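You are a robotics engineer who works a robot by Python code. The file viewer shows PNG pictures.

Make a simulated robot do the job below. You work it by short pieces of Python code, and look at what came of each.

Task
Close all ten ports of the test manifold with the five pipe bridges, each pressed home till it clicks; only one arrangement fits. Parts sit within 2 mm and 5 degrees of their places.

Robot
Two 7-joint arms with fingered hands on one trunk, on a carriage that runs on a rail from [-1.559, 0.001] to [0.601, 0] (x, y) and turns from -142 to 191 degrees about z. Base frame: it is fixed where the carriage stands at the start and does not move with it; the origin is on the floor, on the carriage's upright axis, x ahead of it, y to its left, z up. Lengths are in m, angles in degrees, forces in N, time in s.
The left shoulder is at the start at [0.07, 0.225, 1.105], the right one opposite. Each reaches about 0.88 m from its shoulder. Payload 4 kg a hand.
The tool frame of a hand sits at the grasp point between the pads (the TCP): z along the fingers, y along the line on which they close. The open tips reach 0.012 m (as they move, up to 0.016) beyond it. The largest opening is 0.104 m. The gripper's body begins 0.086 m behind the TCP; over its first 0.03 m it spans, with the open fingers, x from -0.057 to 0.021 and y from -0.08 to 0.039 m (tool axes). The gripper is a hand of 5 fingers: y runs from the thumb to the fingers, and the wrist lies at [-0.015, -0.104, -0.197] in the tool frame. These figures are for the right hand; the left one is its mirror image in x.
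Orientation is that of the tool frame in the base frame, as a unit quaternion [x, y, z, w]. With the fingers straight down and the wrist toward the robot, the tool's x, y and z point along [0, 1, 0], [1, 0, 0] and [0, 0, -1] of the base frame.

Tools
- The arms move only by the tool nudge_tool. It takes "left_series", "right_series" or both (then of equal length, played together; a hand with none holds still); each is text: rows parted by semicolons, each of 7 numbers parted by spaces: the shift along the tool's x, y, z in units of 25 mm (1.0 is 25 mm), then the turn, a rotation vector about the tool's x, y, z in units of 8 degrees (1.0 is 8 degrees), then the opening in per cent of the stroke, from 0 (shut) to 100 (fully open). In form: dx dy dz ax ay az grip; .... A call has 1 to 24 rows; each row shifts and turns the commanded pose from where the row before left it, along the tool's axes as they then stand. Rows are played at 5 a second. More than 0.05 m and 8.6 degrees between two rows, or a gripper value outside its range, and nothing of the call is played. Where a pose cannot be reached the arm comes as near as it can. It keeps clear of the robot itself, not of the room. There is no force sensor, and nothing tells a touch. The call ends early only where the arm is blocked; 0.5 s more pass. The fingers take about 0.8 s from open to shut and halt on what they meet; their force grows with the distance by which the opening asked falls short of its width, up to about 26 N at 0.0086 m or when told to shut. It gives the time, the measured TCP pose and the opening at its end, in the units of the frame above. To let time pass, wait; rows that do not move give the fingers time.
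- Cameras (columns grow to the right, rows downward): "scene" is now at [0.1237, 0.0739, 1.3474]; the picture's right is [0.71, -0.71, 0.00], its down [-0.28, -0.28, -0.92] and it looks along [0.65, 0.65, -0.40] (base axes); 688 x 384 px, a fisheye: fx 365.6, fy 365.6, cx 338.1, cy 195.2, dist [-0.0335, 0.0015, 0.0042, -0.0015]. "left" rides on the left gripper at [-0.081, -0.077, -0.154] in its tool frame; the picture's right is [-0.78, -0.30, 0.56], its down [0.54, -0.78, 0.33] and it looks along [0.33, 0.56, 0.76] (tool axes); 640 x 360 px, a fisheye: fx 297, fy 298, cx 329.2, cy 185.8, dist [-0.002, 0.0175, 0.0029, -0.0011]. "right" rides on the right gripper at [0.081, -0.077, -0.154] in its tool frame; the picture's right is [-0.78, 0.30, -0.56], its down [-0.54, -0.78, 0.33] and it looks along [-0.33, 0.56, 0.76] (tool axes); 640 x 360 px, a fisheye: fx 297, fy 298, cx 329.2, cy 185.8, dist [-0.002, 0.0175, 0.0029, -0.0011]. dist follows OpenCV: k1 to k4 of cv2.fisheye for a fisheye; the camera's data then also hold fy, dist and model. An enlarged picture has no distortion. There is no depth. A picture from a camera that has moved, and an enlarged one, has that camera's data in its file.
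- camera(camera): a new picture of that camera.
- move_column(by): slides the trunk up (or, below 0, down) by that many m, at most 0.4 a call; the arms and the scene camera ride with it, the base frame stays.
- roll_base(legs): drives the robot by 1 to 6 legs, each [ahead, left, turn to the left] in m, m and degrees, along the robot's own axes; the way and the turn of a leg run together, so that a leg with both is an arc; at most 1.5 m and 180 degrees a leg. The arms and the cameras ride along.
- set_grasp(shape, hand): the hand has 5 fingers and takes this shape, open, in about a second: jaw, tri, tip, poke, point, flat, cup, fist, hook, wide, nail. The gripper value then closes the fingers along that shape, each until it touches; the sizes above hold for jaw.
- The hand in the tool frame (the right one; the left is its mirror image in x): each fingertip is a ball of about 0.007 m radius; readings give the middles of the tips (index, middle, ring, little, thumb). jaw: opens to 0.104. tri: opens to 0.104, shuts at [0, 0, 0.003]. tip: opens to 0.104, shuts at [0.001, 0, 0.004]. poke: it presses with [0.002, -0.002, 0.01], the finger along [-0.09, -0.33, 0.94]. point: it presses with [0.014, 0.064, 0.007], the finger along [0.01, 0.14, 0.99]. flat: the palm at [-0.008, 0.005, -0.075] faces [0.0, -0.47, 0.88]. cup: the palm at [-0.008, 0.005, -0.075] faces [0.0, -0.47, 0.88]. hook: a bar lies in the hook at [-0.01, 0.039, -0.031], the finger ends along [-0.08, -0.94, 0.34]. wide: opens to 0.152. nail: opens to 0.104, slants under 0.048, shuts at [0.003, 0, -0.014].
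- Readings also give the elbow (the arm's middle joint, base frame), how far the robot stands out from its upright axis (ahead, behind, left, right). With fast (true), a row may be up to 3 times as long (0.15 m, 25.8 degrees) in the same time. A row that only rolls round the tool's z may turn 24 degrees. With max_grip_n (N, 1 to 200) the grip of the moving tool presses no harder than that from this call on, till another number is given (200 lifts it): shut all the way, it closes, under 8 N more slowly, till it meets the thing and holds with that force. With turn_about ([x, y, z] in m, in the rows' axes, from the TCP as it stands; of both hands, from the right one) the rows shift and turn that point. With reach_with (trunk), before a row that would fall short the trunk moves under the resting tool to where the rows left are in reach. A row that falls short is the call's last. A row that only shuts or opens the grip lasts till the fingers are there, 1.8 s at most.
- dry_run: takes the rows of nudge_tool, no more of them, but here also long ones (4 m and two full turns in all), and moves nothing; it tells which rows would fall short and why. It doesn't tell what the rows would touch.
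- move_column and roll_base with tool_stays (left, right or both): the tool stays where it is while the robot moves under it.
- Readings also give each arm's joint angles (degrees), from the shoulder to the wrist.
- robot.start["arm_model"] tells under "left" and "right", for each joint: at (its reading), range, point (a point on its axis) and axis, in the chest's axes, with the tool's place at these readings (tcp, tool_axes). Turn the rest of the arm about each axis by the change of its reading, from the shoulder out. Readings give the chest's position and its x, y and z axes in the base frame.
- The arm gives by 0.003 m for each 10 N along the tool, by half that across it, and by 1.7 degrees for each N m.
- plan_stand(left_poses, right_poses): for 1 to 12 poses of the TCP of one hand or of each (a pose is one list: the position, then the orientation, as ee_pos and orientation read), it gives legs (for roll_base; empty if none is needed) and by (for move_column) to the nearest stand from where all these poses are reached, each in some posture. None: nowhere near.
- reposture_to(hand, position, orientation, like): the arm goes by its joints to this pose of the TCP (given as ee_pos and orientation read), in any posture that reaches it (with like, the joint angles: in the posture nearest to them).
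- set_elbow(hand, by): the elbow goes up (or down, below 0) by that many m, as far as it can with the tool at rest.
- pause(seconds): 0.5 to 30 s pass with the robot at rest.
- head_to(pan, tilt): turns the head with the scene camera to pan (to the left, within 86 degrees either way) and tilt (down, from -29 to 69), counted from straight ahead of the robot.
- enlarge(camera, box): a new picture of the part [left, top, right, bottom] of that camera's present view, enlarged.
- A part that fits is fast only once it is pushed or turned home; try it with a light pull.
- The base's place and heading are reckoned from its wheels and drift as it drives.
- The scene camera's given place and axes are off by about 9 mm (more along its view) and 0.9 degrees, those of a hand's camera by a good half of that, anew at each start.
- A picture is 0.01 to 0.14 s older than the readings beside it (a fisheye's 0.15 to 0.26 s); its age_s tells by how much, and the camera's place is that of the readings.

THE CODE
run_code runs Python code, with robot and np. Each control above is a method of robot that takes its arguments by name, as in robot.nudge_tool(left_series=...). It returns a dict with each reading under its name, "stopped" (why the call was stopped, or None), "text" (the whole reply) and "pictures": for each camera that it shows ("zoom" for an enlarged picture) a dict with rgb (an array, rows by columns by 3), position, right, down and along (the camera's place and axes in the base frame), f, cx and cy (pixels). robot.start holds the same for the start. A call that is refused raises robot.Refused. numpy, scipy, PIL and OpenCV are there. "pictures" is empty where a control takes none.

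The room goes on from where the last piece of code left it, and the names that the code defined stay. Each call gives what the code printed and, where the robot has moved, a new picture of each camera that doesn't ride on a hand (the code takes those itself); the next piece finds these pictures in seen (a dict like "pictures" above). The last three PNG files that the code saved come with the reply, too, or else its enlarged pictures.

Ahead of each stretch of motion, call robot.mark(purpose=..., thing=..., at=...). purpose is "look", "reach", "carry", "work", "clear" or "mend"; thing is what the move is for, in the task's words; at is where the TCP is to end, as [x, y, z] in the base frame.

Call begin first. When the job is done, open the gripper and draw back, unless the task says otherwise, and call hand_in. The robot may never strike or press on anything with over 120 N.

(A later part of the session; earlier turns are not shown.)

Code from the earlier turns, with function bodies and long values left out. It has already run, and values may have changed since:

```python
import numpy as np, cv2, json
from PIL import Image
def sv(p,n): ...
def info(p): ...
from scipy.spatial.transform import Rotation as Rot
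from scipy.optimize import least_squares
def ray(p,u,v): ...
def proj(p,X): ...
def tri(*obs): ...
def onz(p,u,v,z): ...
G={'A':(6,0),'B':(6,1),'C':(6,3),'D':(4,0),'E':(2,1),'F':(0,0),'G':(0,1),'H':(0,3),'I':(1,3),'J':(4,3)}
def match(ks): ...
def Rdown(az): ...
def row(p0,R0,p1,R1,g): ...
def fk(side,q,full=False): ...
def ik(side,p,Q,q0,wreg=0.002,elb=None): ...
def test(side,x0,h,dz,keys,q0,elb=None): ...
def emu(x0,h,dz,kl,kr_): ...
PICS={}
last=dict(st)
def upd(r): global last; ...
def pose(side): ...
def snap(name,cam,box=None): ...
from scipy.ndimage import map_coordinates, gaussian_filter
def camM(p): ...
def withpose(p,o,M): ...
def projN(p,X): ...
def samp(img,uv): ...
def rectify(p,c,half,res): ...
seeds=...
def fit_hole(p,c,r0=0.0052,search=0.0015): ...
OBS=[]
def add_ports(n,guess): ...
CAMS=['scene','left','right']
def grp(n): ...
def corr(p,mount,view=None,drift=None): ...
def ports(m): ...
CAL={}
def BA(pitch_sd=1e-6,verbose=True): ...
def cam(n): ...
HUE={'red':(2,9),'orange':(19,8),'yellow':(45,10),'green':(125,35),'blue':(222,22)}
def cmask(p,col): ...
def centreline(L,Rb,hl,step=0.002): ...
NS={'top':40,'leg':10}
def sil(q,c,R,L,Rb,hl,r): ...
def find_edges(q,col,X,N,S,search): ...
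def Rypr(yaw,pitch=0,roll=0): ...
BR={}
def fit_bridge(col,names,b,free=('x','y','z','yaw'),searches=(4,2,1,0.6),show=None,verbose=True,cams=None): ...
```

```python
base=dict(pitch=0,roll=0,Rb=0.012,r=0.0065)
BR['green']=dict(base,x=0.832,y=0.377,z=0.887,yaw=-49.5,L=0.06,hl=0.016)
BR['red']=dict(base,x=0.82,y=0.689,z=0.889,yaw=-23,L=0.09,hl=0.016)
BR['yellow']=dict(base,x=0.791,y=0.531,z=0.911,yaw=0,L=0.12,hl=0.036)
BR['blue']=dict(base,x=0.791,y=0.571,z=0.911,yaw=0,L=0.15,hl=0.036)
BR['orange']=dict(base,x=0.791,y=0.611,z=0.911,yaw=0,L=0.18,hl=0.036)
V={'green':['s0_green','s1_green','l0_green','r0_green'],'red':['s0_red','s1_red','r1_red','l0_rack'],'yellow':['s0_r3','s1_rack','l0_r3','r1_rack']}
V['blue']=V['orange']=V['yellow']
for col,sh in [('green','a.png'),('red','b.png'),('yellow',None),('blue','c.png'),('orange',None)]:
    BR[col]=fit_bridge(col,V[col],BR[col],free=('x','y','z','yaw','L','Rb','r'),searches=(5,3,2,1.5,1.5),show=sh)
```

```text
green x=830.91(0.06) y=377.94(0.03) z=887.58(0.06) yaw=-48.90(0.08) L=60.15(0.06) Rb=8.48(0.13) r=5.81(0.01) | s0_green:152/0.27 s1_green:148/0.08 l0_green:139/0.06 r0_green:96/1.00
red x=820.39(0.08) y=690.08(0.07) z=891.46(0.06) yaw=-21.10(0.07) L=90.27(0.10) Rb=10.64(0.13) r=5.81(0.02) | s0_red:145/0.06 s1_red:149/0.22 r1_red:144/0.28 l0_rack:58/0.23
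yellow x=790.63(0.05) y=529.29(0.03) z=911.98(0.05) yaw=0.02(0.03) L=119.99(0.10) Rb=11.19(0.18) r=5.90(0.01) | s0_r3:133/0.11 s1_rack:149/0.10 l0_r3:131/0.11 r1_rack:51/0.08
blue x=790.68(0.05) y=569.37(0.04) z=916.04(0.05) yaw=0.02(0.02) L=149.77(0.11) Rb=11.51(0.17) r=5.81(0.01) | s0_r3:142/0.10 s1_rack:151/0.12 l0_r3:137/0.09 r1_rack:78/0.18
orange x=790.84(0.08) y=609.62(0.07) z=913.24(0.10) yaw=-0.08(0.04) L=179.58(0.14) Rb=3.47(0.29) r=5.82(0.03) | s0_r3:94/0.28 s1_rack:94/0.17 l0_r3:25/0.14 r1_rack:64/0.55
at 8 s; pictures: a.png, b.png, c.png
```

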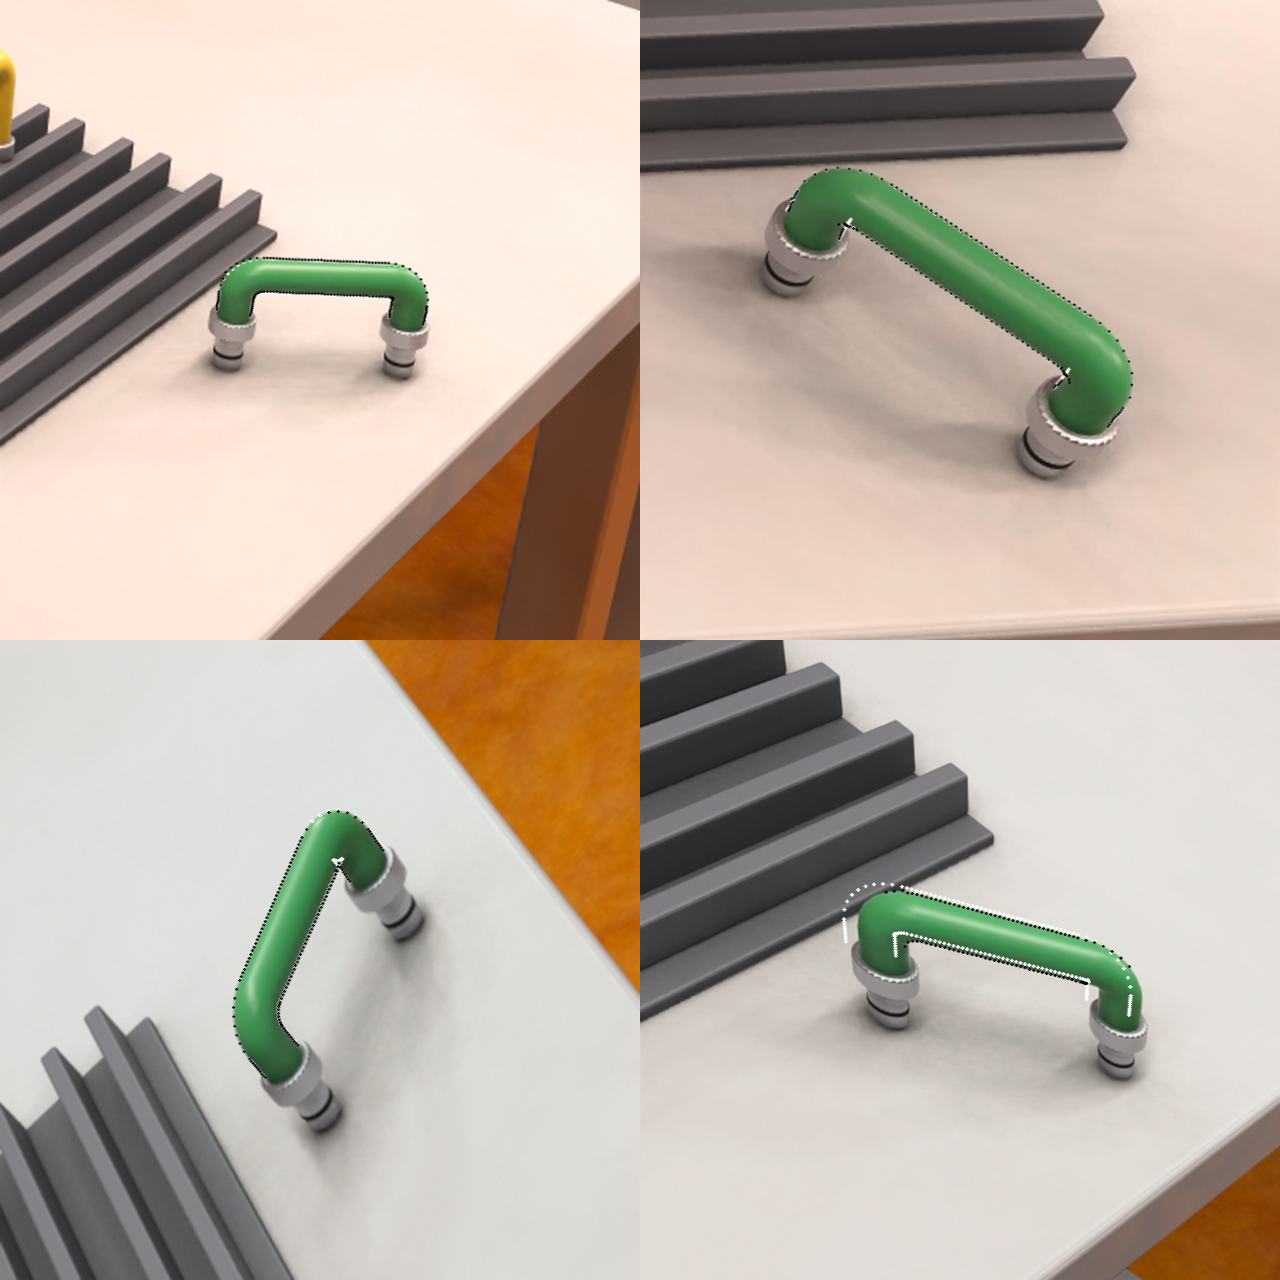

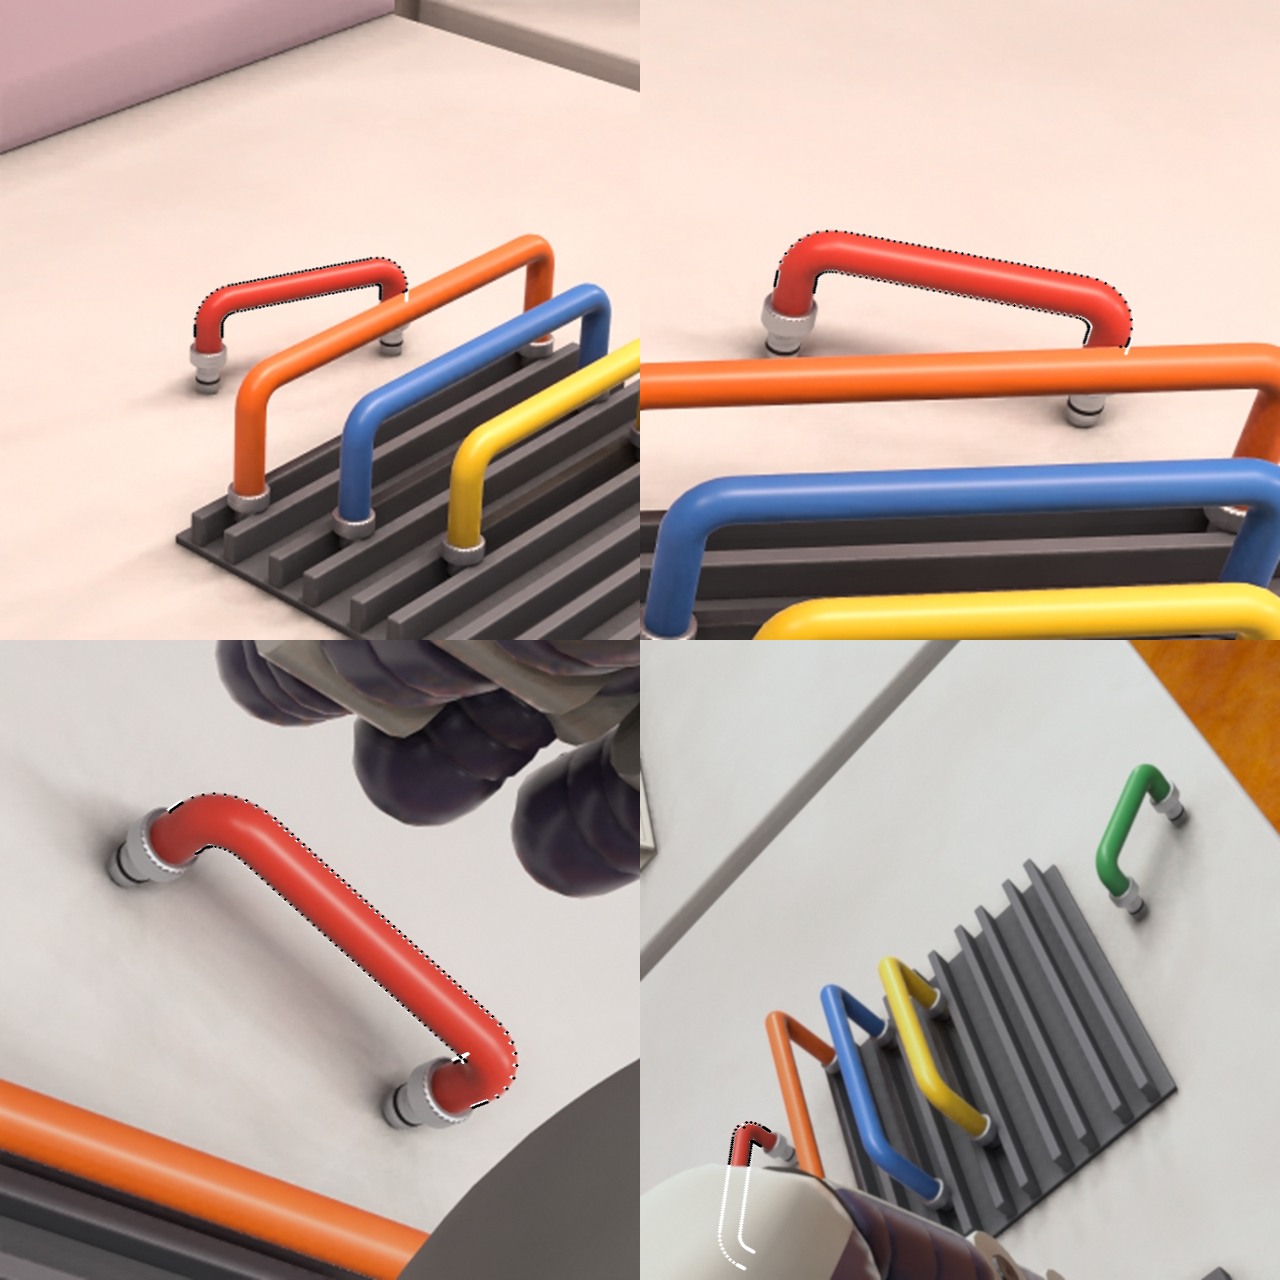

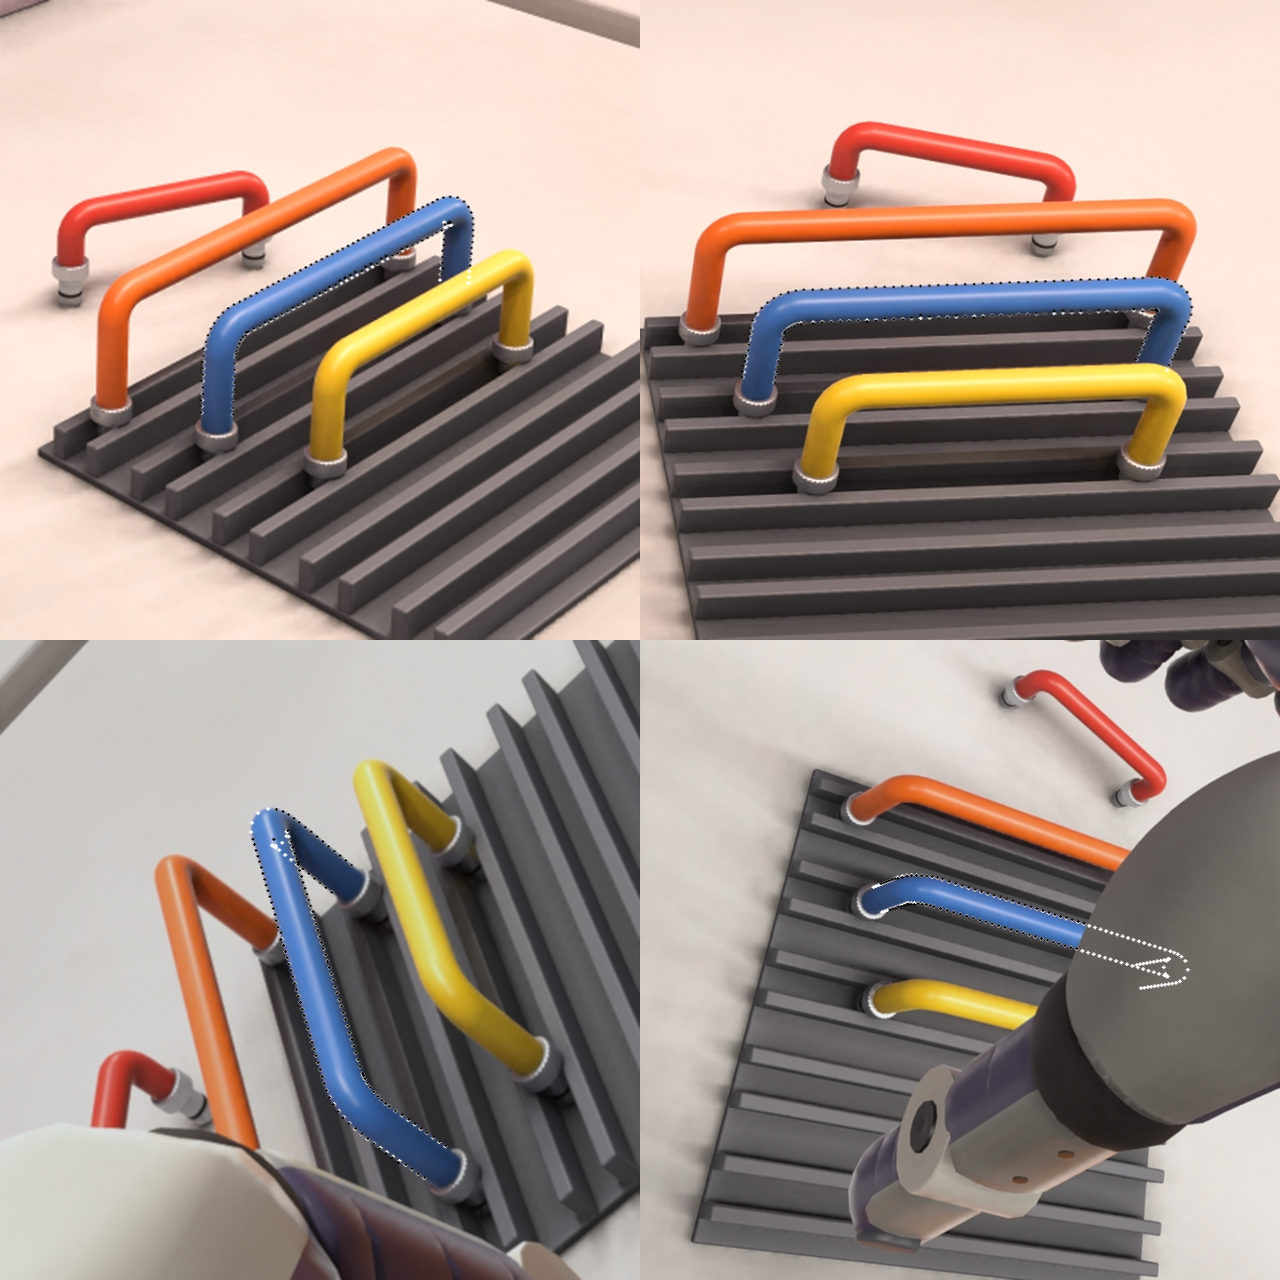

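```python
BR['orange'].update(z=0.920,Rb=0.0115,y=0.6094)
BR['orange']=fit_bridge('orange',V['orange'],BR['orange'],free=('x','y','z','yaw','L','Rb','r'),searches=(3,2,1.5,1.5))
V['green']=V['green'][:3]
BR['green']=fit_bridge('green',V['green'],BR['green'],free=('x','y','z','yaw','L','Rb','r'),searches=(2,1.5,1.5))
def circ(c,R,r,n=48):
    a=np.linspace(0,2*np.pi,n);return c+r*(np.outer(np.cos(a),R[:,0])+np.outer(np.sin(a),R[:,1]))
def legview(q,foot,zs,half=0.013,res=0.0001):
    v=foot-q['position'];v[2]=0;v/=np.linalg.norm(v);s=np.array([v[1],-v[0],0])
    g=np.arange(-half,half,res);z=np.arange(zs[1],zs[0],-res)
    X=np.array([foot[0],foot[1],0])+g[None,:,None]*s+z[:,None,None]*np.array([0,0,1.])
    im=samp(q['rgb'].astype(float),projN(q,X.reshape(-1,3)).reshape(len(z),len(g),2)).astype(np.uint8).copy()
    for zz in np.arange(np.ceil(zs[0]*200)/200,zs[1],0.005):
        y=int((zs[1]-zz)/res);cv2.line(im,(0,y),(25,y),(0,0,255),1);cv2.putText(im,'%d'%round(zz*1000),(0,y-2),0,0.4,(0,0,255),1)
    return im
def legs(b):
    R=Rypr(b['yaw'],b['pitch'],b['roll']);c=np.array([b['x'],b['y'],b['z']]);return c-R[:,0]*b['L']/2,c+R[:,0]*b['L']/2
ims=[legview(cam('s0_green'),legs(BR['green'])[0],(0.84,0.90)),legview(cam('s0_green'),legs(BR['green'])[1],(0.84,0.90)),legview(cam('s0_red'),legs(BR['red'])[0],(0.84,0.90)),legview(cam('s0_r3'),legs(BR['yellow'])[0],(0.84,0.90)),legview(cam('s0_r3'),legs(BR['orange'])[0],(0.84,0.90))]
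Image.fromarray(np.hstack(ims)).save('a.png')
```

```text
orange x=790.64(0.05) y=609.42(0.04) z=919.82(0.04) yaw=0.06(0.02) L=179.88(0.09) Rb=11.38(0.14) r=5.86(0.01) | s0_r3:141/0.04 s1_rack:147/0.06 l0_r3:95/0.06 r1_rack:91/0.15
green x=830.73(0.05) y=377.94(0.03) z=887.84(0.06) yaw=-48.80(0.08) L=60.18(0.06) Rb=8.70(0.13) r=5.81(0.01) | s0_green:152/0.13 s1_green:147/0.07 l0_green:139/0.17
at 8 s; pictures: a.png
```

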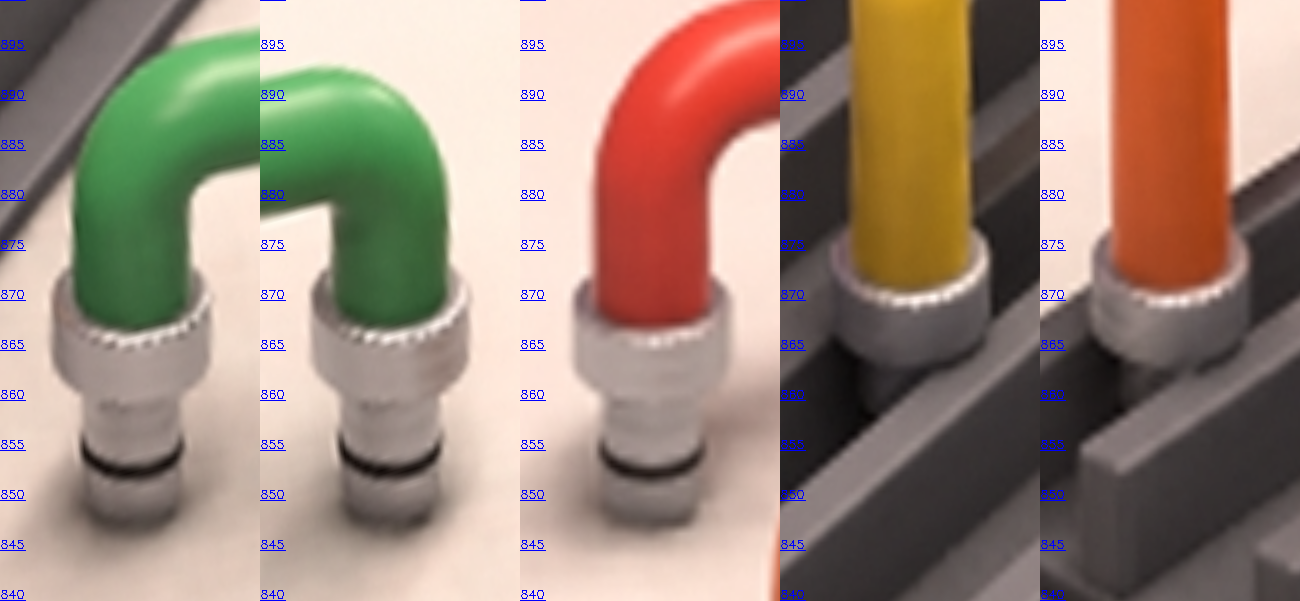

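```python
from scipy.spatial.transform import Slerp
from scipy.interpolate import PchipInterpolator
HT={'green':0.038,'red':0.042,'yellow':0.058,'blue':0.062,'orange':0.066}
for c,L in zip(HT,[.06,.09,.12,.15,.18]): BR[c].update(L=L,r=0.00585,hl=HT[c]-0.0215)
def bez(pts,s):
    pts=[np.array(p,float) for p in pts]
    while len(pts)>1: pts=[a*(1-s)+b*s for a,b in zip(pts[:-1],pts[1:])]
    return pts[0]
def ease(t): return 0.35*t+0.65*(3*t*t-2*t**3)
def path(p0,R0,ctrl,R1,n,g0,g1,rot=(0,1),gr=(0,1)):
    pts=[p0]+list(ctrl);ss=np.linspace(0,1,400);P=np.array([bez(pts,s) for s in ss]);al=np.r_[0,np.cumsum(np.linalg.norm(np.diff(P,axis=0),axis=1))]+ss*1e-9;al/=al[-1]
    sl=Slerp([0,1],Rot.from_matrix([R0,R1]));out=[]
    for i in range(1,n+1):
        t=i/n;p=bez(pts,np.interp(ease(t),al,ss))
        out.append((p,sl(np.clip(ease(np.clip((t-rot[0])/(rot[1]-rot[0]),0,1)),0,1)).as_matrix(),g0+(g1-g0)*np.clip((t-gr[0])/(gr[1]-gr[0]),0,1)))
    return out
def series(p,R,W):
    rows=[]
    for q,Q,g in W: rows.append(row(p,R,q,Q,g));p,R=q,Q
    return '; '.join(rows)
def azof(R): return np.degrees(np.arctan2(R[1,1],R[0,1]))
def rep(r,side='left'):
    p,R=pose(side)
    print('t',r.get('t'),'stopped',r['stopped'],side,p,'az %.2f'%azof(R),'z axis',R[:,2],'w',last[side+'_width'],'elbow',last[side+'_elbow'],'q',last[side+'_joint angles'],'chest',last['chest position'])
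robot.mark(purpose='reach',thing='red pipe bridge',at=[0.82,0.69,0.894])
r=upd(robot.set_grasp(shape='tri',hand='left'));print(r['left_fingertips'],r['left_width']);rep(r)
pL,RL=pose('left');pR,RR=pose('right')
b=BR['red'];tgt=np.array([b['x'],b['y'],0.955])
WL=path(pL,RL,[(0.55,0.56,1.09),(0.80,0.68,1.05),tgt],Rdown(b['yaw']+90),21,100,32,gr=(0.3,0.9))
WR=path(pR,RR,[(0.9,0.5,1.15),(1.08,0.42,1.15)],Rdown(60),15,100,100);WR+=[WR[-1]]*6
sL,sR=series(pL,RL,WL),series(pR,RR,WR)
print(robot.dry_run(left_series=sL,right_series=sR)['text'])
sv(snap('l2_full','left'),'a.png')
```

```text
[[-0.0082, 0.0576, 0.0029], [0.0094, 0.0597, 0.0042], [0.026, -0.008, -0.0511], [0.0362, -0.0084, -0.0543], [0.0007, -0.0592, 0.0013]] 0.1021
t 9.1 stopped None left [0.2164 0.3965 1.1036] az 78.18 z axis [ 0.002  -0.0002 -1.    ] w 0.1021 elbow [0.0321, 0.0646, 1.1415] q [80.1, 113.3, -40.0, 128.2, 106.5, -83.9, 21.7] chest [0.5712, -0.0019, 1.1044]
every row is in reach
left fingertips at the last pose, as now bent (base frame): [[0.849, 0.741, 0.951], [0.833, 0.748, 0.95], [0.794, 0.692, 1.005], [0.784, 0.695, 1.009], [0.799, 0.635, 0.952]]
right fingertips at the last pose, as now bent (base frame): [[1.104, 0.473, 1.146], [1.12, 0.465, 1.145], [1.134, 0.457, 1.149], [1.146, 0.448, 1.168], [1.051, 0.369, 1.147]]
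at 9 s; pictures: scene, a.png
```

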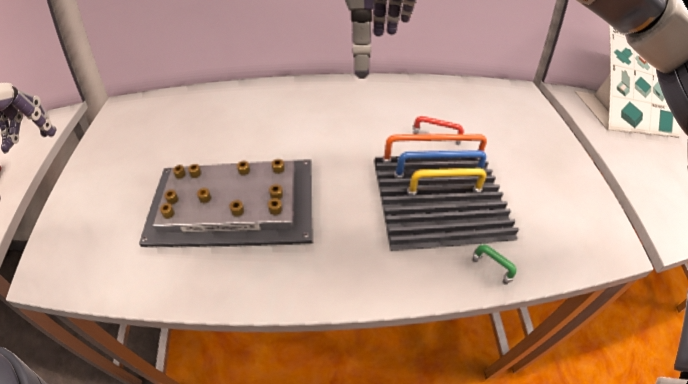

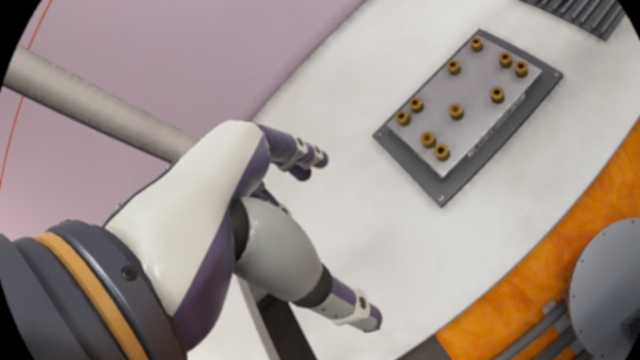

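```python
snap('s2_manL','scene',[150,150,230,230]);snap('s2_manR','scene',[222,148,302,228]);snap('s2_rack','scene',[375,100,500,225]);snap('s2_red','scene',[408,100,472,164]);snap('s2_green','scene',[463,232,527,296])
print(info({k:v for k,v in PICS['s2_rack'].items() if k!='rd'}))
robot.mark(purpose='reach',thing='red pipe bridge',at=tgt.tolist())
r=upd(robot.nudge_tool(left_series=sL,right_series=sR));rep(r);rep(r,'right');print(tgt,r['left_fingertips'],list(r['pictures']))
CMD={'left':WL[-1],'right':WR[-1]}
sv(snap('l3_full','left'),'a.png')
```

```text
{'position': [0.5865, 0.1358, 1.3053], 'right': [0.9979, -0.0645, 0.0], 'down': [-0.048, -0.742, -0.6687], 'along': [0.0431, 0.6673, -0.7436], 'f': 1763.9, 'cx': -179.0, 'cy': 521.2, 'age_s': 0.237, 'cam': 'scene'}
t 13.8 stopped None left [0.8216 0.6902 0.9534] az 69.15 z axis [-0.002   0.0004 -1.    ] w 0.0318 elbow [0.4977, 0.4267, 1.12] q [92.7, -8.4, -83.8, 40.8, 62.6, -67.9, 43.9] chest [0.5715, 0.0001, 1.1023]
t 13.8 stopped None right [1.0813 0.4201 1.1486] az 60.20 z axis [-0.0039  0.001  -1.    ] w 0.1036 elbow [1.1341, 0.073, 1.1653] q [116.3, 70.1, -78.5, 100.5, -101.8, 98.5, -136.2] chest [0.5715, 0.0001, 1.1023]
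[0.8204 0.6901 0.955 ] [[-0.0083, 0.0242, 0.0044], [0.0079, 0.0231, 0.0046], [0.0244, -0.0063, -0.0552], [0.0374, -0.0097, -0.0618], [-0.0002, -0.0241, 0.0028]] []
at 14 s; pictures: scene, a.png
```

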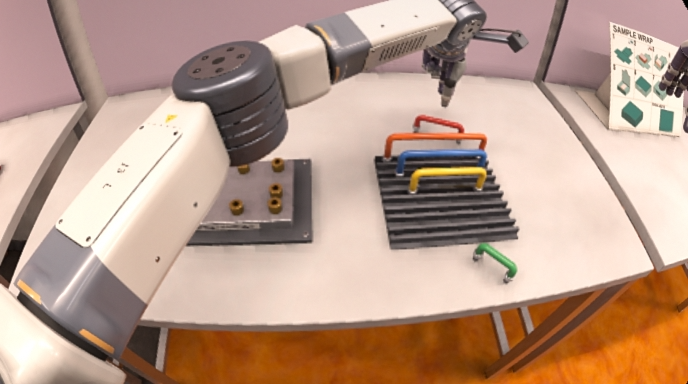

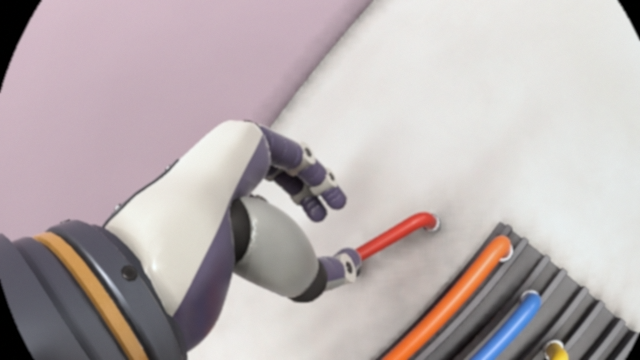

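```python
r=robot.camera(camera='left');print(r['text'])
snap('l3_a','left',[290,160,450,320]);snap('l3_rack','left',[380,200,540,360]);snap('l3_f','left',[285,170,385,290])
snap('s3_red','scene',[405,70,485,150]);snap('s3_manR','scene',[222,148,302,228]);snap('s3_rack','scene',[375,100,500,225])
for n in ['s2_manL','s2_manR']: add_ports(n,CAL['P'])
add_ports('s3_manR',{k:CAL['P'][k] for k in 'ABCD'})
BA()
def tips(rd,side='left',idx=(0,1,4)):
    p=np.array(rd[side+'_ee_pos']);R=Rot.from_quat(rd[side+'_orientation']).as_matrix()
    return np.array([p+R@np.array(rd[side+'_fingertips'][i]) for i in idx])
def drawball(im,q,c,r,col=(0,255,0)):
    v=c-q['position'];v/=np.linalg.norm(v);a=np.cross(v,[0.3,0.5,0.1]);a/=np.linalg.norm(a);M=np.array([a,np.cross(v,a),v]).T
    cv2.polylines(im,[np.round(projN(q,circ(c,M,r))*16).astype(np.int32)],False,col,1,cv2.LINE_AA,4)
def bsil(q,b): return sil(q,np.array([b['x'],b['y'],b['z']]),Rypr(b['yaw'],b['pitch'],b['roll']),b['L'],b['Rb'],b['hl'],b['r'])
def overlay(n,bs=(),side='left',q=None,portk=''):
    q=q or cam(n);im=q['rgb'].copy()
    if side:
        for c in tips(PICS[n]['rd'],side): drawball(im,q,c,0.007)
    for b in bs:
        for u in projN(q,bsil(q,b)[0]): cv2.circle(im,tuple(np.round(u*16).astype(int)),16,(0,255,255),-1,cv2.LINE_AA,4)
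    for k in portk: cv2.polylines(im,[np.round(projN(q,circ(CAL['P'][k],np.eye(3),0.0053))*16).astype(np.int32)],False,(255,0,255),1,cv2.LINE_AA,4)
    return cv2.resize(im,(640,640))
Image.fromarray(np.hstack([overlay('l3_a',[BR['red']]),overlay('s3_red',[BR['red']])])).save('a.png')
Image.fromarray(np.hstack([overlay('l3_f',[BR['red']]),overlay('l3_rack',[BR['orange'],BR['blue']])])).save('b.png')
```

```text
taken
s2_manL []
s2_manR []
s3_manR []
l0_man rms mm 0.059; l0_man_a rms mm 0.055; l0_man_b rms mm 0.059; l1_man rms mm 0.057; l1_manL rms mm 0.073; l1_manR rms mm 0.034; r1_man rms mm 0.165; r1_manL rms mm 0.123; r1_manR rms mm 0.190; s0_man rms mm 0.024; s1_man rms mm 0.057; s1_manL rms mm 0.042; s1_manR rms mm 0.080; 
scene [-4.2741  0.2847 -1.8999] [ 0.2593 -0.0513 -0.4322] sd [1.5 1.8 1.7] [0.07 0.13 0.11]
left [-2.9262  4.8126 -3.2573] [-0.5233  0.2172  0.7775] sd [1.3 1.6 1.9] [0.11 0.09 0.13]
right [4.3629 1.2891 0.9977] [ 0.0956 -0.329   0.2081] sd [1.9 1.6 1.7] [0.13 0.12 0.14]
drift [-0.0007 -0.0014 -0.0027] man [0.4206 0.5391 0.8959 0.0008 0.03  ] 0.04465731240150177 sd [1.6212 1.3236 1.9614 2.6568 0.001 ] cost 44.84818894077096
l0 [0.06 0.16 0.44] [ 0.02 -0.02 -0.01] | l1 [ 0.01 -0.17 -0.4 ] [-0.06  0.02 -0.01] | r1 [ 0.12 -0.01  0.04] [0.   0.02 0.  ] | s0 [-0.06 -0.2  -0.12] [-0.02  0.04  0.  ] | s1 [-0.12  0.22  0.04] [ 0.05 -0.02  0.01] |
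at 14 s; pictures: a.png, b.png
```

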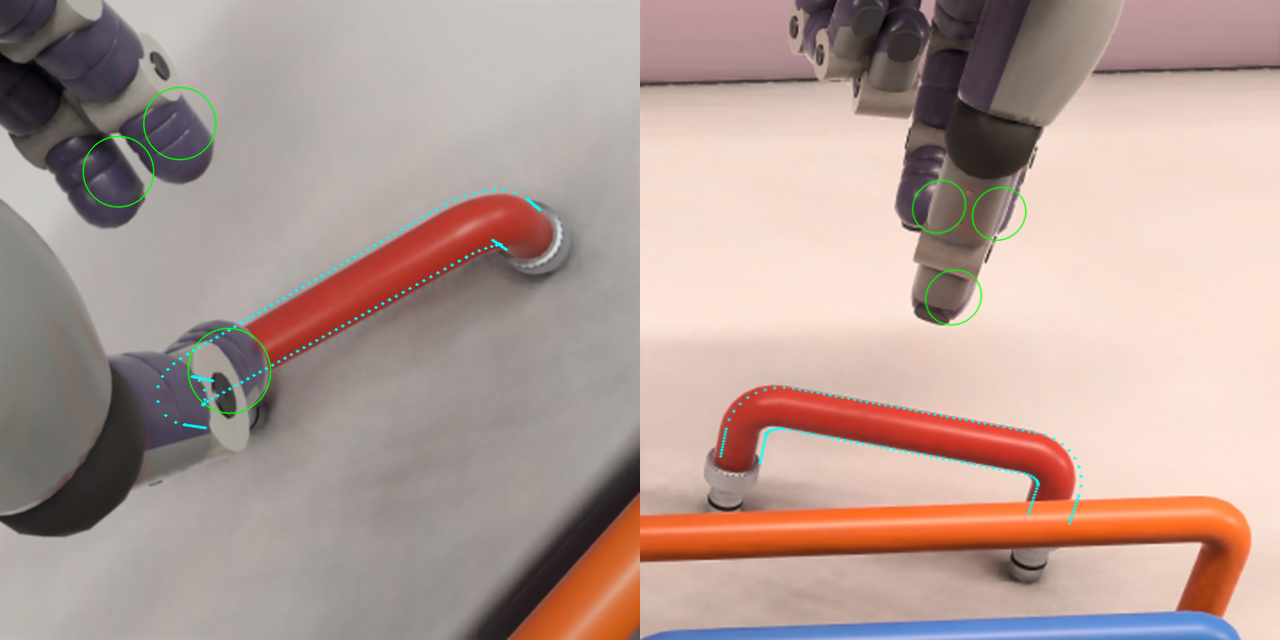

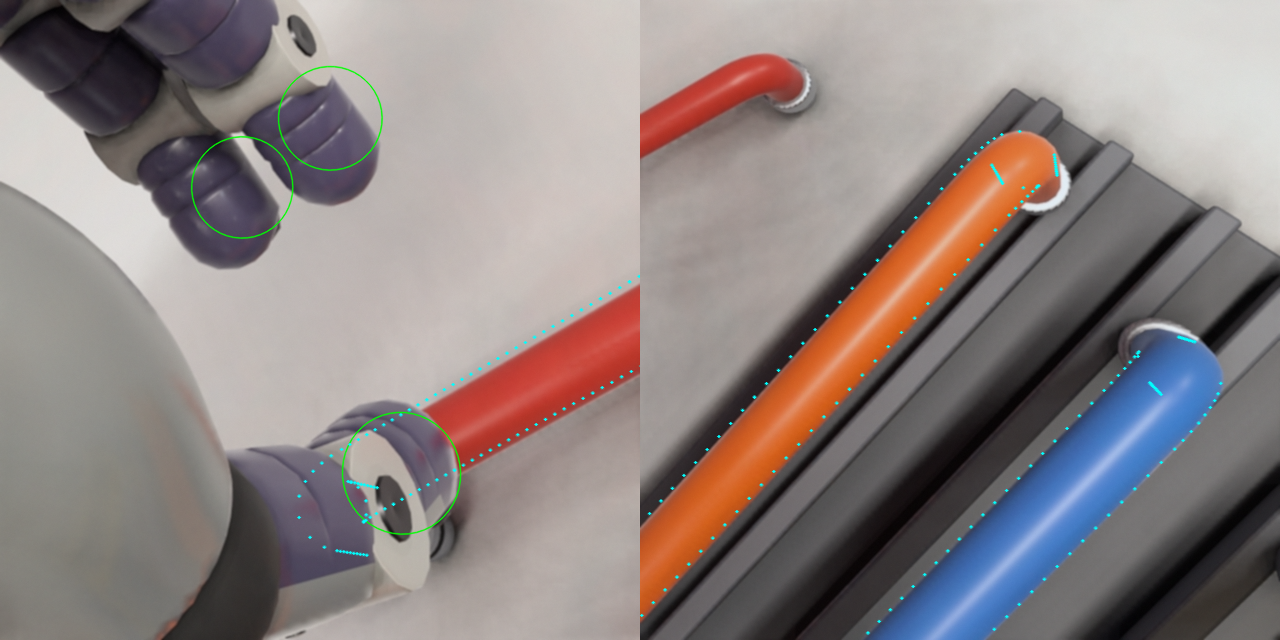

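```python
r=upd(robot.pause(seconds=0.5));rep(r);print(r['left_fingertips'],r['left_orientation'])
snap('l3_full2','left')
for n in ['l0_man','l1_full','l2_full','l3_full','l3_full2']:
    p=PICS[n];rd=p['rd'];R=Rot.from_quat(rd['left_orientation']).as_matrix()
    print(n,R.T@(p['position']-rd['left_ee_pos']),(R.T@camM(p)).T.ravel())
def coarse(n,keys,rng=0.006):
    q=cam(n);img=q['rgb'].astype(float);img=gaussian_filter(img[...,0]+img[...,1],1.0);H,W=img.shape
    a=np.linspace(0,2*np.pi,16,endpoint=False);d=np.stack([np.cos(a),np.sin(a),0*a],1)
    ks=[k for k in keys if (lambda u:20<u[0]<W-20 and 20<u[1]<H-20)(projN(q,CAL['P'][k])[0])]
    if not ks: return {}
    C=np.array([CAL['P'][k] for k in ks]);best=(-1e9,None)
    for dx in np.arange(-rng,rng+1e-9,0.0005):
        for dy in np.arange(-rng,rng+1e-9,0.0005):
            c=C+[dx,dy,0];o=samp(img,projN(q,(c[:,None]+d*0.0062).reshape(-1,3)));i=samp(img,projN(q,(c[:,None]+d*0.0044).reshape(-1,3)))
            s=np.clip(o-i,-60,60).sum()
            if s>best[0]: best=(s,c)
    print(n,'coarse',(best[1][0]-C[0])*1000,end=' ')
    p=PICS[n]
    return {k:onz(p,*projN(q,c)[0],c[2]) for k,c in zip(ks,best[1])}
def reg(n,keys='ABCDEFGHIJ'):
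    global OBS
    OBS=[o for o in OBS if o[0]!=n];add_ports(n,coarse(n,keys))
reg('s2_manL');reg('s2_manR');reg('s3_manR','ABCD')
for n in ['s1_rack','s2_rack','s3_rack']: print(n,info({k:v for k,v in PICS[n].items() if k in('position','right','along')}))
```

```text
t 14.3 stopped None left [0.8214 0.6902 0.9534] az 69.15 z axis [ 0.  0. -1.] w 0.0332 elbow [0.4977, 0.4267, 1.12] q [92.6, -8.3, -83.8, 40.9, 62.5, -67.9, 44.0] chest [0.5715, -0.0, 1.1022]
[[-0.0083, 0.0242, 0.0044], [0.0095, 0.024, 0.0044], [0.0244, -0.0063, -0.0552], [0.0374, -0.0097, -0.0618], [0.0004, -0.0255, 0.0034]] [0.181, 0.984, 0.0, 0.0]
l0_man [-0.0824 -0.0778 -0.1528] [-0.7768 -0.2938  0.557   0.5334 -0.7771  0.334   0.3347  0.5566  0.7604]
l1_full [-0.0813 -0.0773 -0.1548] [-0.7752 -0.2958  0.5582  0.5354 -0.7766  0.332   0.3353  0.5562  0.7604]
l2_full [-0.0813 -0.0773 -0.1548] [-0.7752 -0.2954  0.5583  0.5352 -0.7768  0.332   0.3356  0.5562  0.7603]
l3_full [-0.079  -0.0774 -0.1549] [-0.7775 -0.2957  0.555   0.5334 -0.7777  0.3328  0.3332  0.5548  0.7623]
l3_full2 [-0.0792 -0.0774 -0.1549] [-0.7769 -0.2955  0.556   0.5336 -0.7778  0.3321  0.3343  0.5547  0.7619]
s2_manL coarse [-1.5  0.   0. ] s2_manL ['E 5.35/0.02', 'F 5.33/0.02', 'G 5.35/0.02', 'H 5.32/0.03', 'I 5.31/0.03']
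s2_manR coarse [-1.5  0.   0. ] s2_manR ['A 5.31/0.01', 'B 5.31/0.02', 'C 5.30/0.02', 'D 5.33/0.03', 'J 5.31/0.02']
s3_manR coarse [-1.5  0.   0. ] s3_manR ['A 5.32/0.02', 'B 5.30/0.02', 'C 5.29/0.02', 'D 5.32/0.02']
s1_rack {'position': [0.5865, 0.1359, 1.3053], 'right': [0.9979, -0.0644, 0.0], 'along': [0.043, 0.6673, -0.7435]}
s2_rack {'position': [0.5865, 0.1358, 1.3053], 'right': [0.9979, -0.0645, 0.0], 'along': [0.0431, 0.6673, -0.7436]}
s3_rack {'position': [0.5866, 0.1359, 1.3028], 'right': [0.9979, -0.0645, -0.0001], 'along': [0.0431, 0.6672, -0.7436]}
at 14 s; pictures: scene
```

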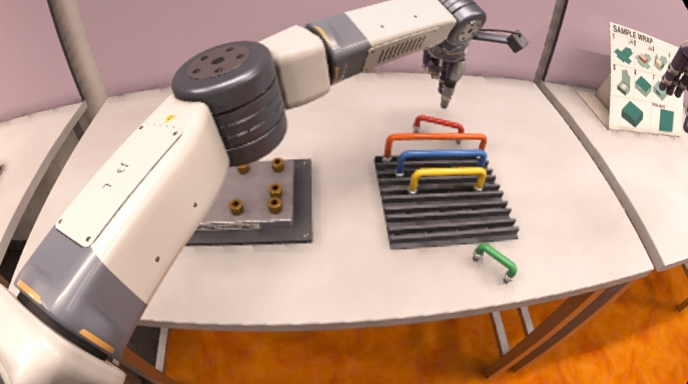

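```python
OBS=[o for o in OBS if grp(o[0])!='s1']
BA()
def nominal(side):
    ts=[];Rs=[];seen_=set()
    for n,p in PICS.items():
        if p['cam']==side and grp(n) not in seen_:
            seen_.add(grp(n));rd=p['rd'];R=Rot.from_quat(rd[side+'_orientation']).as_matrix()
            ts.append(R.T@(p['position']-rd[side+'_ee_pos']));Rs.append(R.T@camM(p))
    return np.mean(ts,0),Rot.from_matrix(Rs).mean().as_matrix(),len(ts)
NOM={'left':(np.array([-0.081,-0.0773,-0.1542]),nominal('left')[1]),'right':(np.array([0.081,-0.0773,-0.1542]),nominal('right')[1])}
print(nominal('left'),nominal('right'))
def toolof(p):
    t,M=NOM[p['cam']];R=camM(p)@M.T;return np.array(p['position'])-R@t,R
def now(side='left'):
    p=dict(robot.camera(camera=side)['pictures'][side]);p['cam']=side;return toolof(p)
for col,vs in [('red',['s0_red','s2_red','r1_red','l0_rack','s3_red']),('green',['s0_green','s2_green','l0_green']),('yellow',['s0_r3','s2_rack','l0_r3','r1_rack']),('blue',['s0_r3','s2_rack','l0_r3','r1_rack']),('orange',['s0_r3','s2_rack','l0_r3','r1_rack'])]:
    BR[col]=fit_bridge(col,vs,BR[col],searches=(3,2,1.5))
snap('l3_a','left',[290,160,450,320]);snap('l3_f','left',[285,170,385,290]);snap('s3_red','scene',[405,70,485,150])
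T=toolof(PICS['l3_a']);print(T[0],azof(T[1]),T[1][:,2])
def overlay(n,bs=(),T=None,side='left',q=None,portk=''):
    q=q or cam(n);im=q['rgb'].copy()
    if T is not None:
        for i in (0,1,4): drawball(im,q,T[0]+T[1]@np.array(PICS[n]['rd'][side+'_fingertips'][i]),0.007)
    for b in bs:
        for u in projN(q,bsil(q,b)[0]): cv2.circle(im,tuple(np.round(u*16).astype(int)),16,(0,255,255),-1,cv2.LINE_AA,4)
    for k in portk: cv2.polylines(im,[np.round(projN(q,circ(CAL['P'][k],np.eye(3),0.0053))*16).astype(np.int32)],False,(255,0,255),1,cv2.LINE_AA,4)
    return cv2.resize(im,(640,640))
Image.fromarray(np.hstack([overlay('l3_f',[BR['red']],T),overlay('s3_red',[BR['red']],T)])).save('a.png')
bb=fit_bridge('red',['l3_a'],BR['red'],free=('x','y','yaw'),searches=(3,2,1.5))
bb=fit_bridge('orange',['l3_rack'],BR['orange'],free=('x','y','yaw'),searches=(3,2,1.5))
```

```text
l0_man rms mm 0.059; l0_man_a rms mm 0.053; l0_man_b rms mm 0.062; l1_man rms mm 0.057; l1_manL rms mm 0.072; l1_manR rms mm 0.034; r1_man rms mm 0.165; r1_manL rms mm 0.123; r1_manR rms mm 0.190; s0_man rms mm 0.024; s2_manL rms mm 0.027; s2_manR rms mm 0.020; s3_manR rms mm 0.011; 
scene [-4.2808 -0.1395 -1.2342] [ 0.2212 -0.0327 -0.3943] sd [1.5 1.8 1.7] [0.07 0.14 0.11]
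left [-3.5121  4.7542 -2.9394] [-0.5386  0.215   0.7584] sd [1.3 1.6 1.9] [0.11 0.09 0.13]
right [4.0634 0.5524 1.0095] [ 0.1281 -0.3465  0.1723] sd [1.9 1.6 1.7] [0.13 0.12 0.14]
drift [-0.0011 -0.0012 -0.0016] man [0.42   0.5396 0.8959 0.0017 0.03  ] 0.09918889854554408 sd [1.619  1.2739 1.9502 2.6314 0.001 ] cost 41.39975316043059
l0 [0.1  0.17 0.46] [ 0.02 -0.02 -0.03] | l1 [-0.01 -0.2  -0.42] [-0.07  0.01  0.01] | r1 [0.11 0.01 0.05] [0.   0.02 0.  ] | s0 [-0.11 -0.2  -0.07] [-0.02  0.01  0.03] | s2 [-0.08  0.16 -0.07] [ 0.01 -0.01 -0.02] | s3 [-0.02  0.07  0.05] [ 0.01  0.   -0.01] | 
(array([-0.081 , -0.0775, -0.1543]), array([[-0.7762,  0.5343,  0.3347],
       [-0.2952, -0.777 ,  0.556 ],
       [ 0.5571,  0.3327,  0.7608]]), 4) (array([ 0.0818, -0.078 , -0.1533]), array([[-0.7768, -0.5337, -0.3341],
       [ 0.2958, -0.7777,  0.5547],
       [-0.5559,  0.3321,  0.762 ]]), 2)
red x=819.07(0.06) y=690.67(0.06) z=891.79(0.05) yaw=-21.14(0.05) | s0_red:140/0.10 s2_red:142/0.07 r1_red:147/0.46 l0_rack:57/0.27 s3_red:141/0.13
green x=830.17(0.05) y=378.92(0.03) z=887.94(0.05) yaw=-48.84(0.07) | s0_green:152/0.10 s2_green:146/0.03 l0_green:139/0.14
yellow x=789.88(0.05) y=530.17(0.03) z=912.11(0.05) yaw=0.09(0.02) | s0_r3:133/0.11 s2_rack:148/0.14 l0_r3:130/0.09 r1_rack:51/0.04
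blue x=789.94(0.05) y=570.28(0.04) z=916.13(0.05) yaw=0.12(0.02) | s0_r3:140/0.16 s2_rack:147/0.14 l0_r3:138/0.09 r1_rack:76/0.17
orange x=789.84(0.04) y=610.28(0.04) z=919.95(0.04) yaw=0.15(0.02) | s0_r3:138/0.09 s2_rack:144/0.07 l0_r3:95/0.06 r1_rack:91/0.17
[0.8197 0.6905 0.9539] 69.18993525332858 [ 0.0004 -0.0017 -1.    ]
red x=818.88(0.25) y=689.39(0.10) yaw=-21.09(0.10) | l3_a:77/0.08
orange x=791.16(1.54) y=609.34(0.14) yaw=0.20(0.17) | l3_rack:65/0.07
at 14 s; pictures: a.png
```

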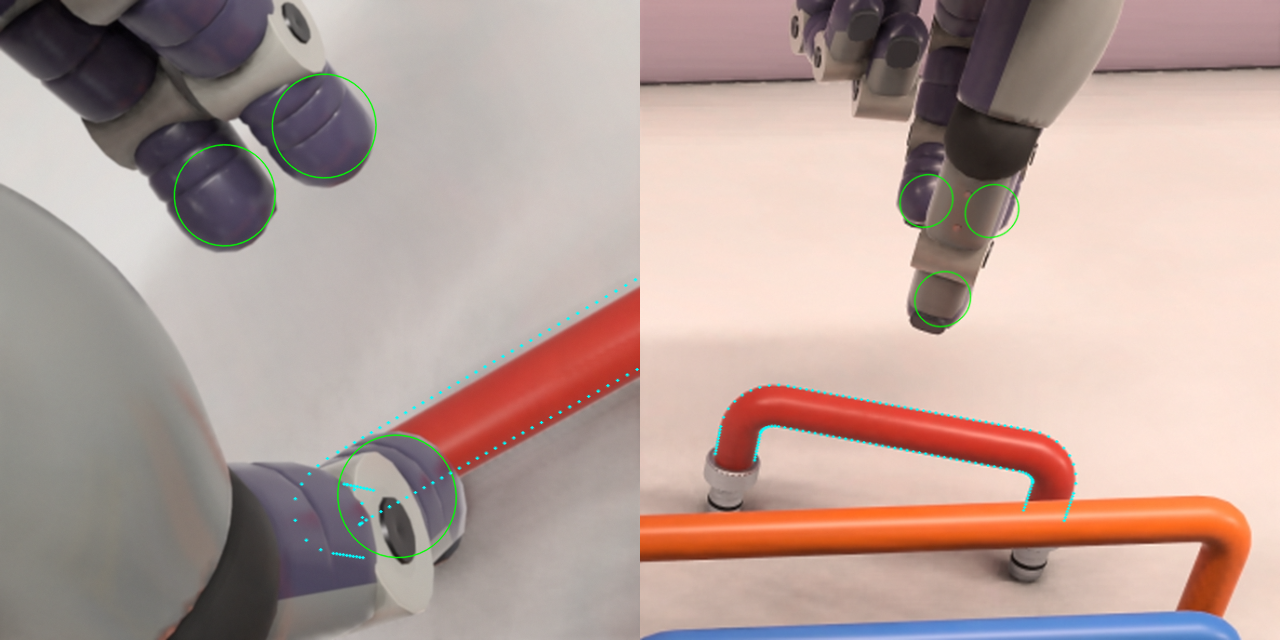

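```python
def move(W,side='left',start=None,**kw):
    p,R=start if start is not None else now(side)
    r=upd(robot.nudge_tool(**{side+'_series':series(p,R,W)},**kw));rep(r,side)
    a,A=now(side);print(' aim',W[-1][0],'at',a,'diff mm',np.round((a-W[-1][0])*1000,2),'rot',np.round(np.degrees(Rot.from_matrix(A@W[-1][1].T).as_rotvec()),2))
    if r['stopped'] or 'short' in r['text']: print(r['text'])
    return r
p0,R0_=now();Rg=Rdown(68.9);pg=np.array([0.8190,0.6900,0.895])+Rg[:,1]*0.0005
W=path(p0,R0_,[pg],Rg,5,32,32)+[(pg,Rg,20),(pg,Rg,0)]
robot.mark(purpose='reach',thing='red pipe bridge',at=pg.tolist())
r=move(W);print(r['left_fingertips'])
snap('l4_a','left',[270,170,430,330]);snap('s4_red','scene',[405,85,485,165])
T=toolof(PICS['l4_a'])
Image.fromarray(np.hstack([overlay('l4_a',[BR['red']],T),overlay('s4_red',[BR['red']],T)])).save('a.png')
```

```text
t 17.8 stopped None left [0.8195 0.6911 0.8954] az 68.68 z axis [ 0.002  -0.0004 -1.    ] w 0.0 elbow [0.4953, 0.4277, 1.0871] q [87.1, -7.5, -85.3, 42.3, 58.7, -63.7, 45.9] chest [0.5714, -0.0, 1.1023]
 aim [0.8192 0.6905 0.895 ] at [0.8185 0.6919 0.8954] diff mm [-0.65  1.44  0.41] rot [-0.08 -0.05 -0.19]
[[-0.0081, 0.0016, 0.0047], [0.009, 0.0021, 0.0036], [0.0251, -0.0081, -0.0577], [0.0361, -0.0076, -0.063], [0.0, -0.0043, 0.0027]]
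at 18 s; pictures: scene, a.png
```

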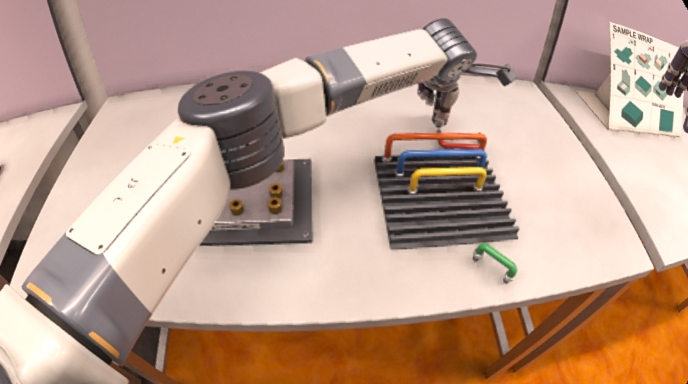

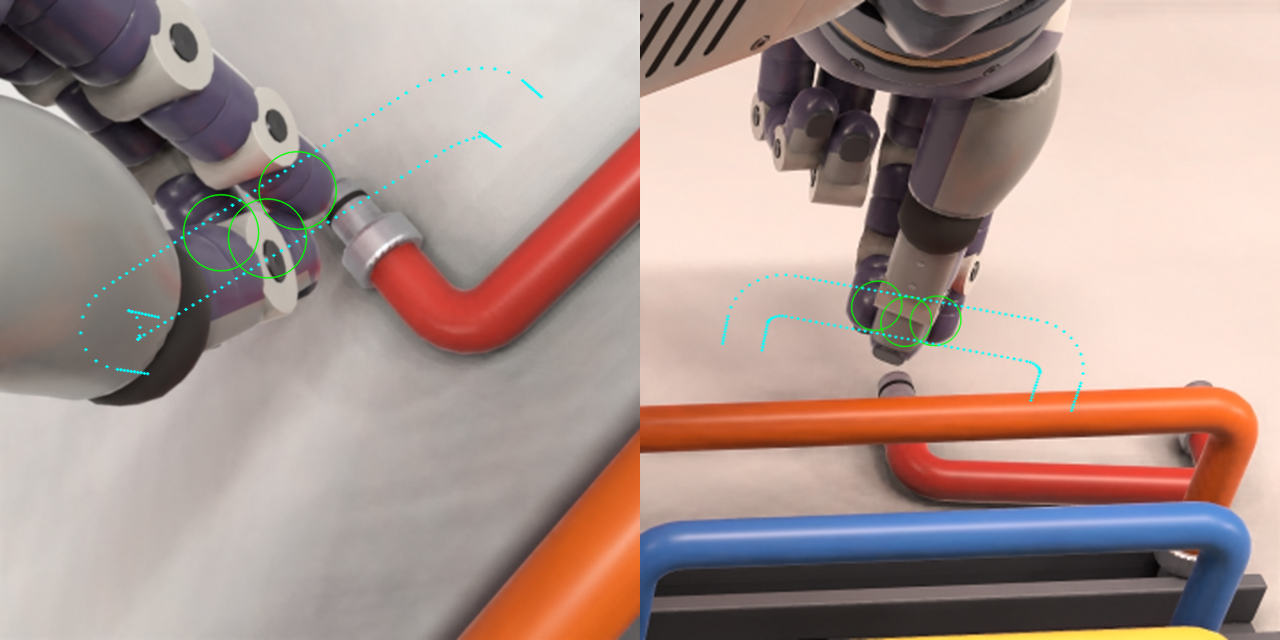

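```python
sv(snap('l4_full','left'),'a.png');snap('l4_b','left',[340,150,540,350]);snap('s4_b','scene',[420,95,500,175]);snap('s4_rack','scene',[375,100,500,225]);snap('r4_full','right')
def sideview(n,xplane,side='left',yr=(-0.06,0.06),zr=(-0.075,0.025),res=0.0002):
    q=cam(n);p,R=toolof(PICS[n]);y=np.arange(*yr,res);z=np.arange(*zr,res)
    X=p+xplane*R[:,0]+y[None,:,None]*R[:,1]+z[:,None,None]*R[:,2]
    im=samp(q['rgb'].astype(float),projN(q,X.reshape(-1,3)).reshape(len(z),len(y),2)).astype(np.uint8).copy()
    for v in np.arange(-0.07,0.071,0.01):
        a=int((v-yr[0])/res);b=int((v-zr[0])/res);c=(255,255,0) if abs(v)<1e-6 else (0,160,255)
        cv2.line(im,(a,0),(a,im.shape[0]),c,1);cv2.line(im,(0,b),(im.shape[1],b),c,1)
    return im
Image.fromarray(np.vstack([np.hstack([sideview('l4_a',-0.0155),sideview('l3_a',-0.0155)]),np.hstack([sideview('l4_a',-0.008),sideview('l3_a',-0.008)])])).save('b.png')
Image.fromarray(np.hstack([overlay('l4_b'),overlay('s4_b')])).save('c.png')
for c in ['orange','blue','yellow']: fit_bridge(c,['s4_rack'],BR[c],free=('x','y','yaw'),searches=(3,2,1.5))
```

```text
orange x=789.54(0.05) y=609.94(0.04) yaw=0.14(0.04) | s4_rack:144/0.04
blue x=789.56(0.05) y=569.95(0.04) yaw=0.34(0.05) | s4_rack:147/0.13
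yellow x=789.68(0.05) y=529.92(0.05) yaw=0.14(0.06) | s4_rack:148/0.15
at 18 s; pictures: a.png, b.png, c.png
```

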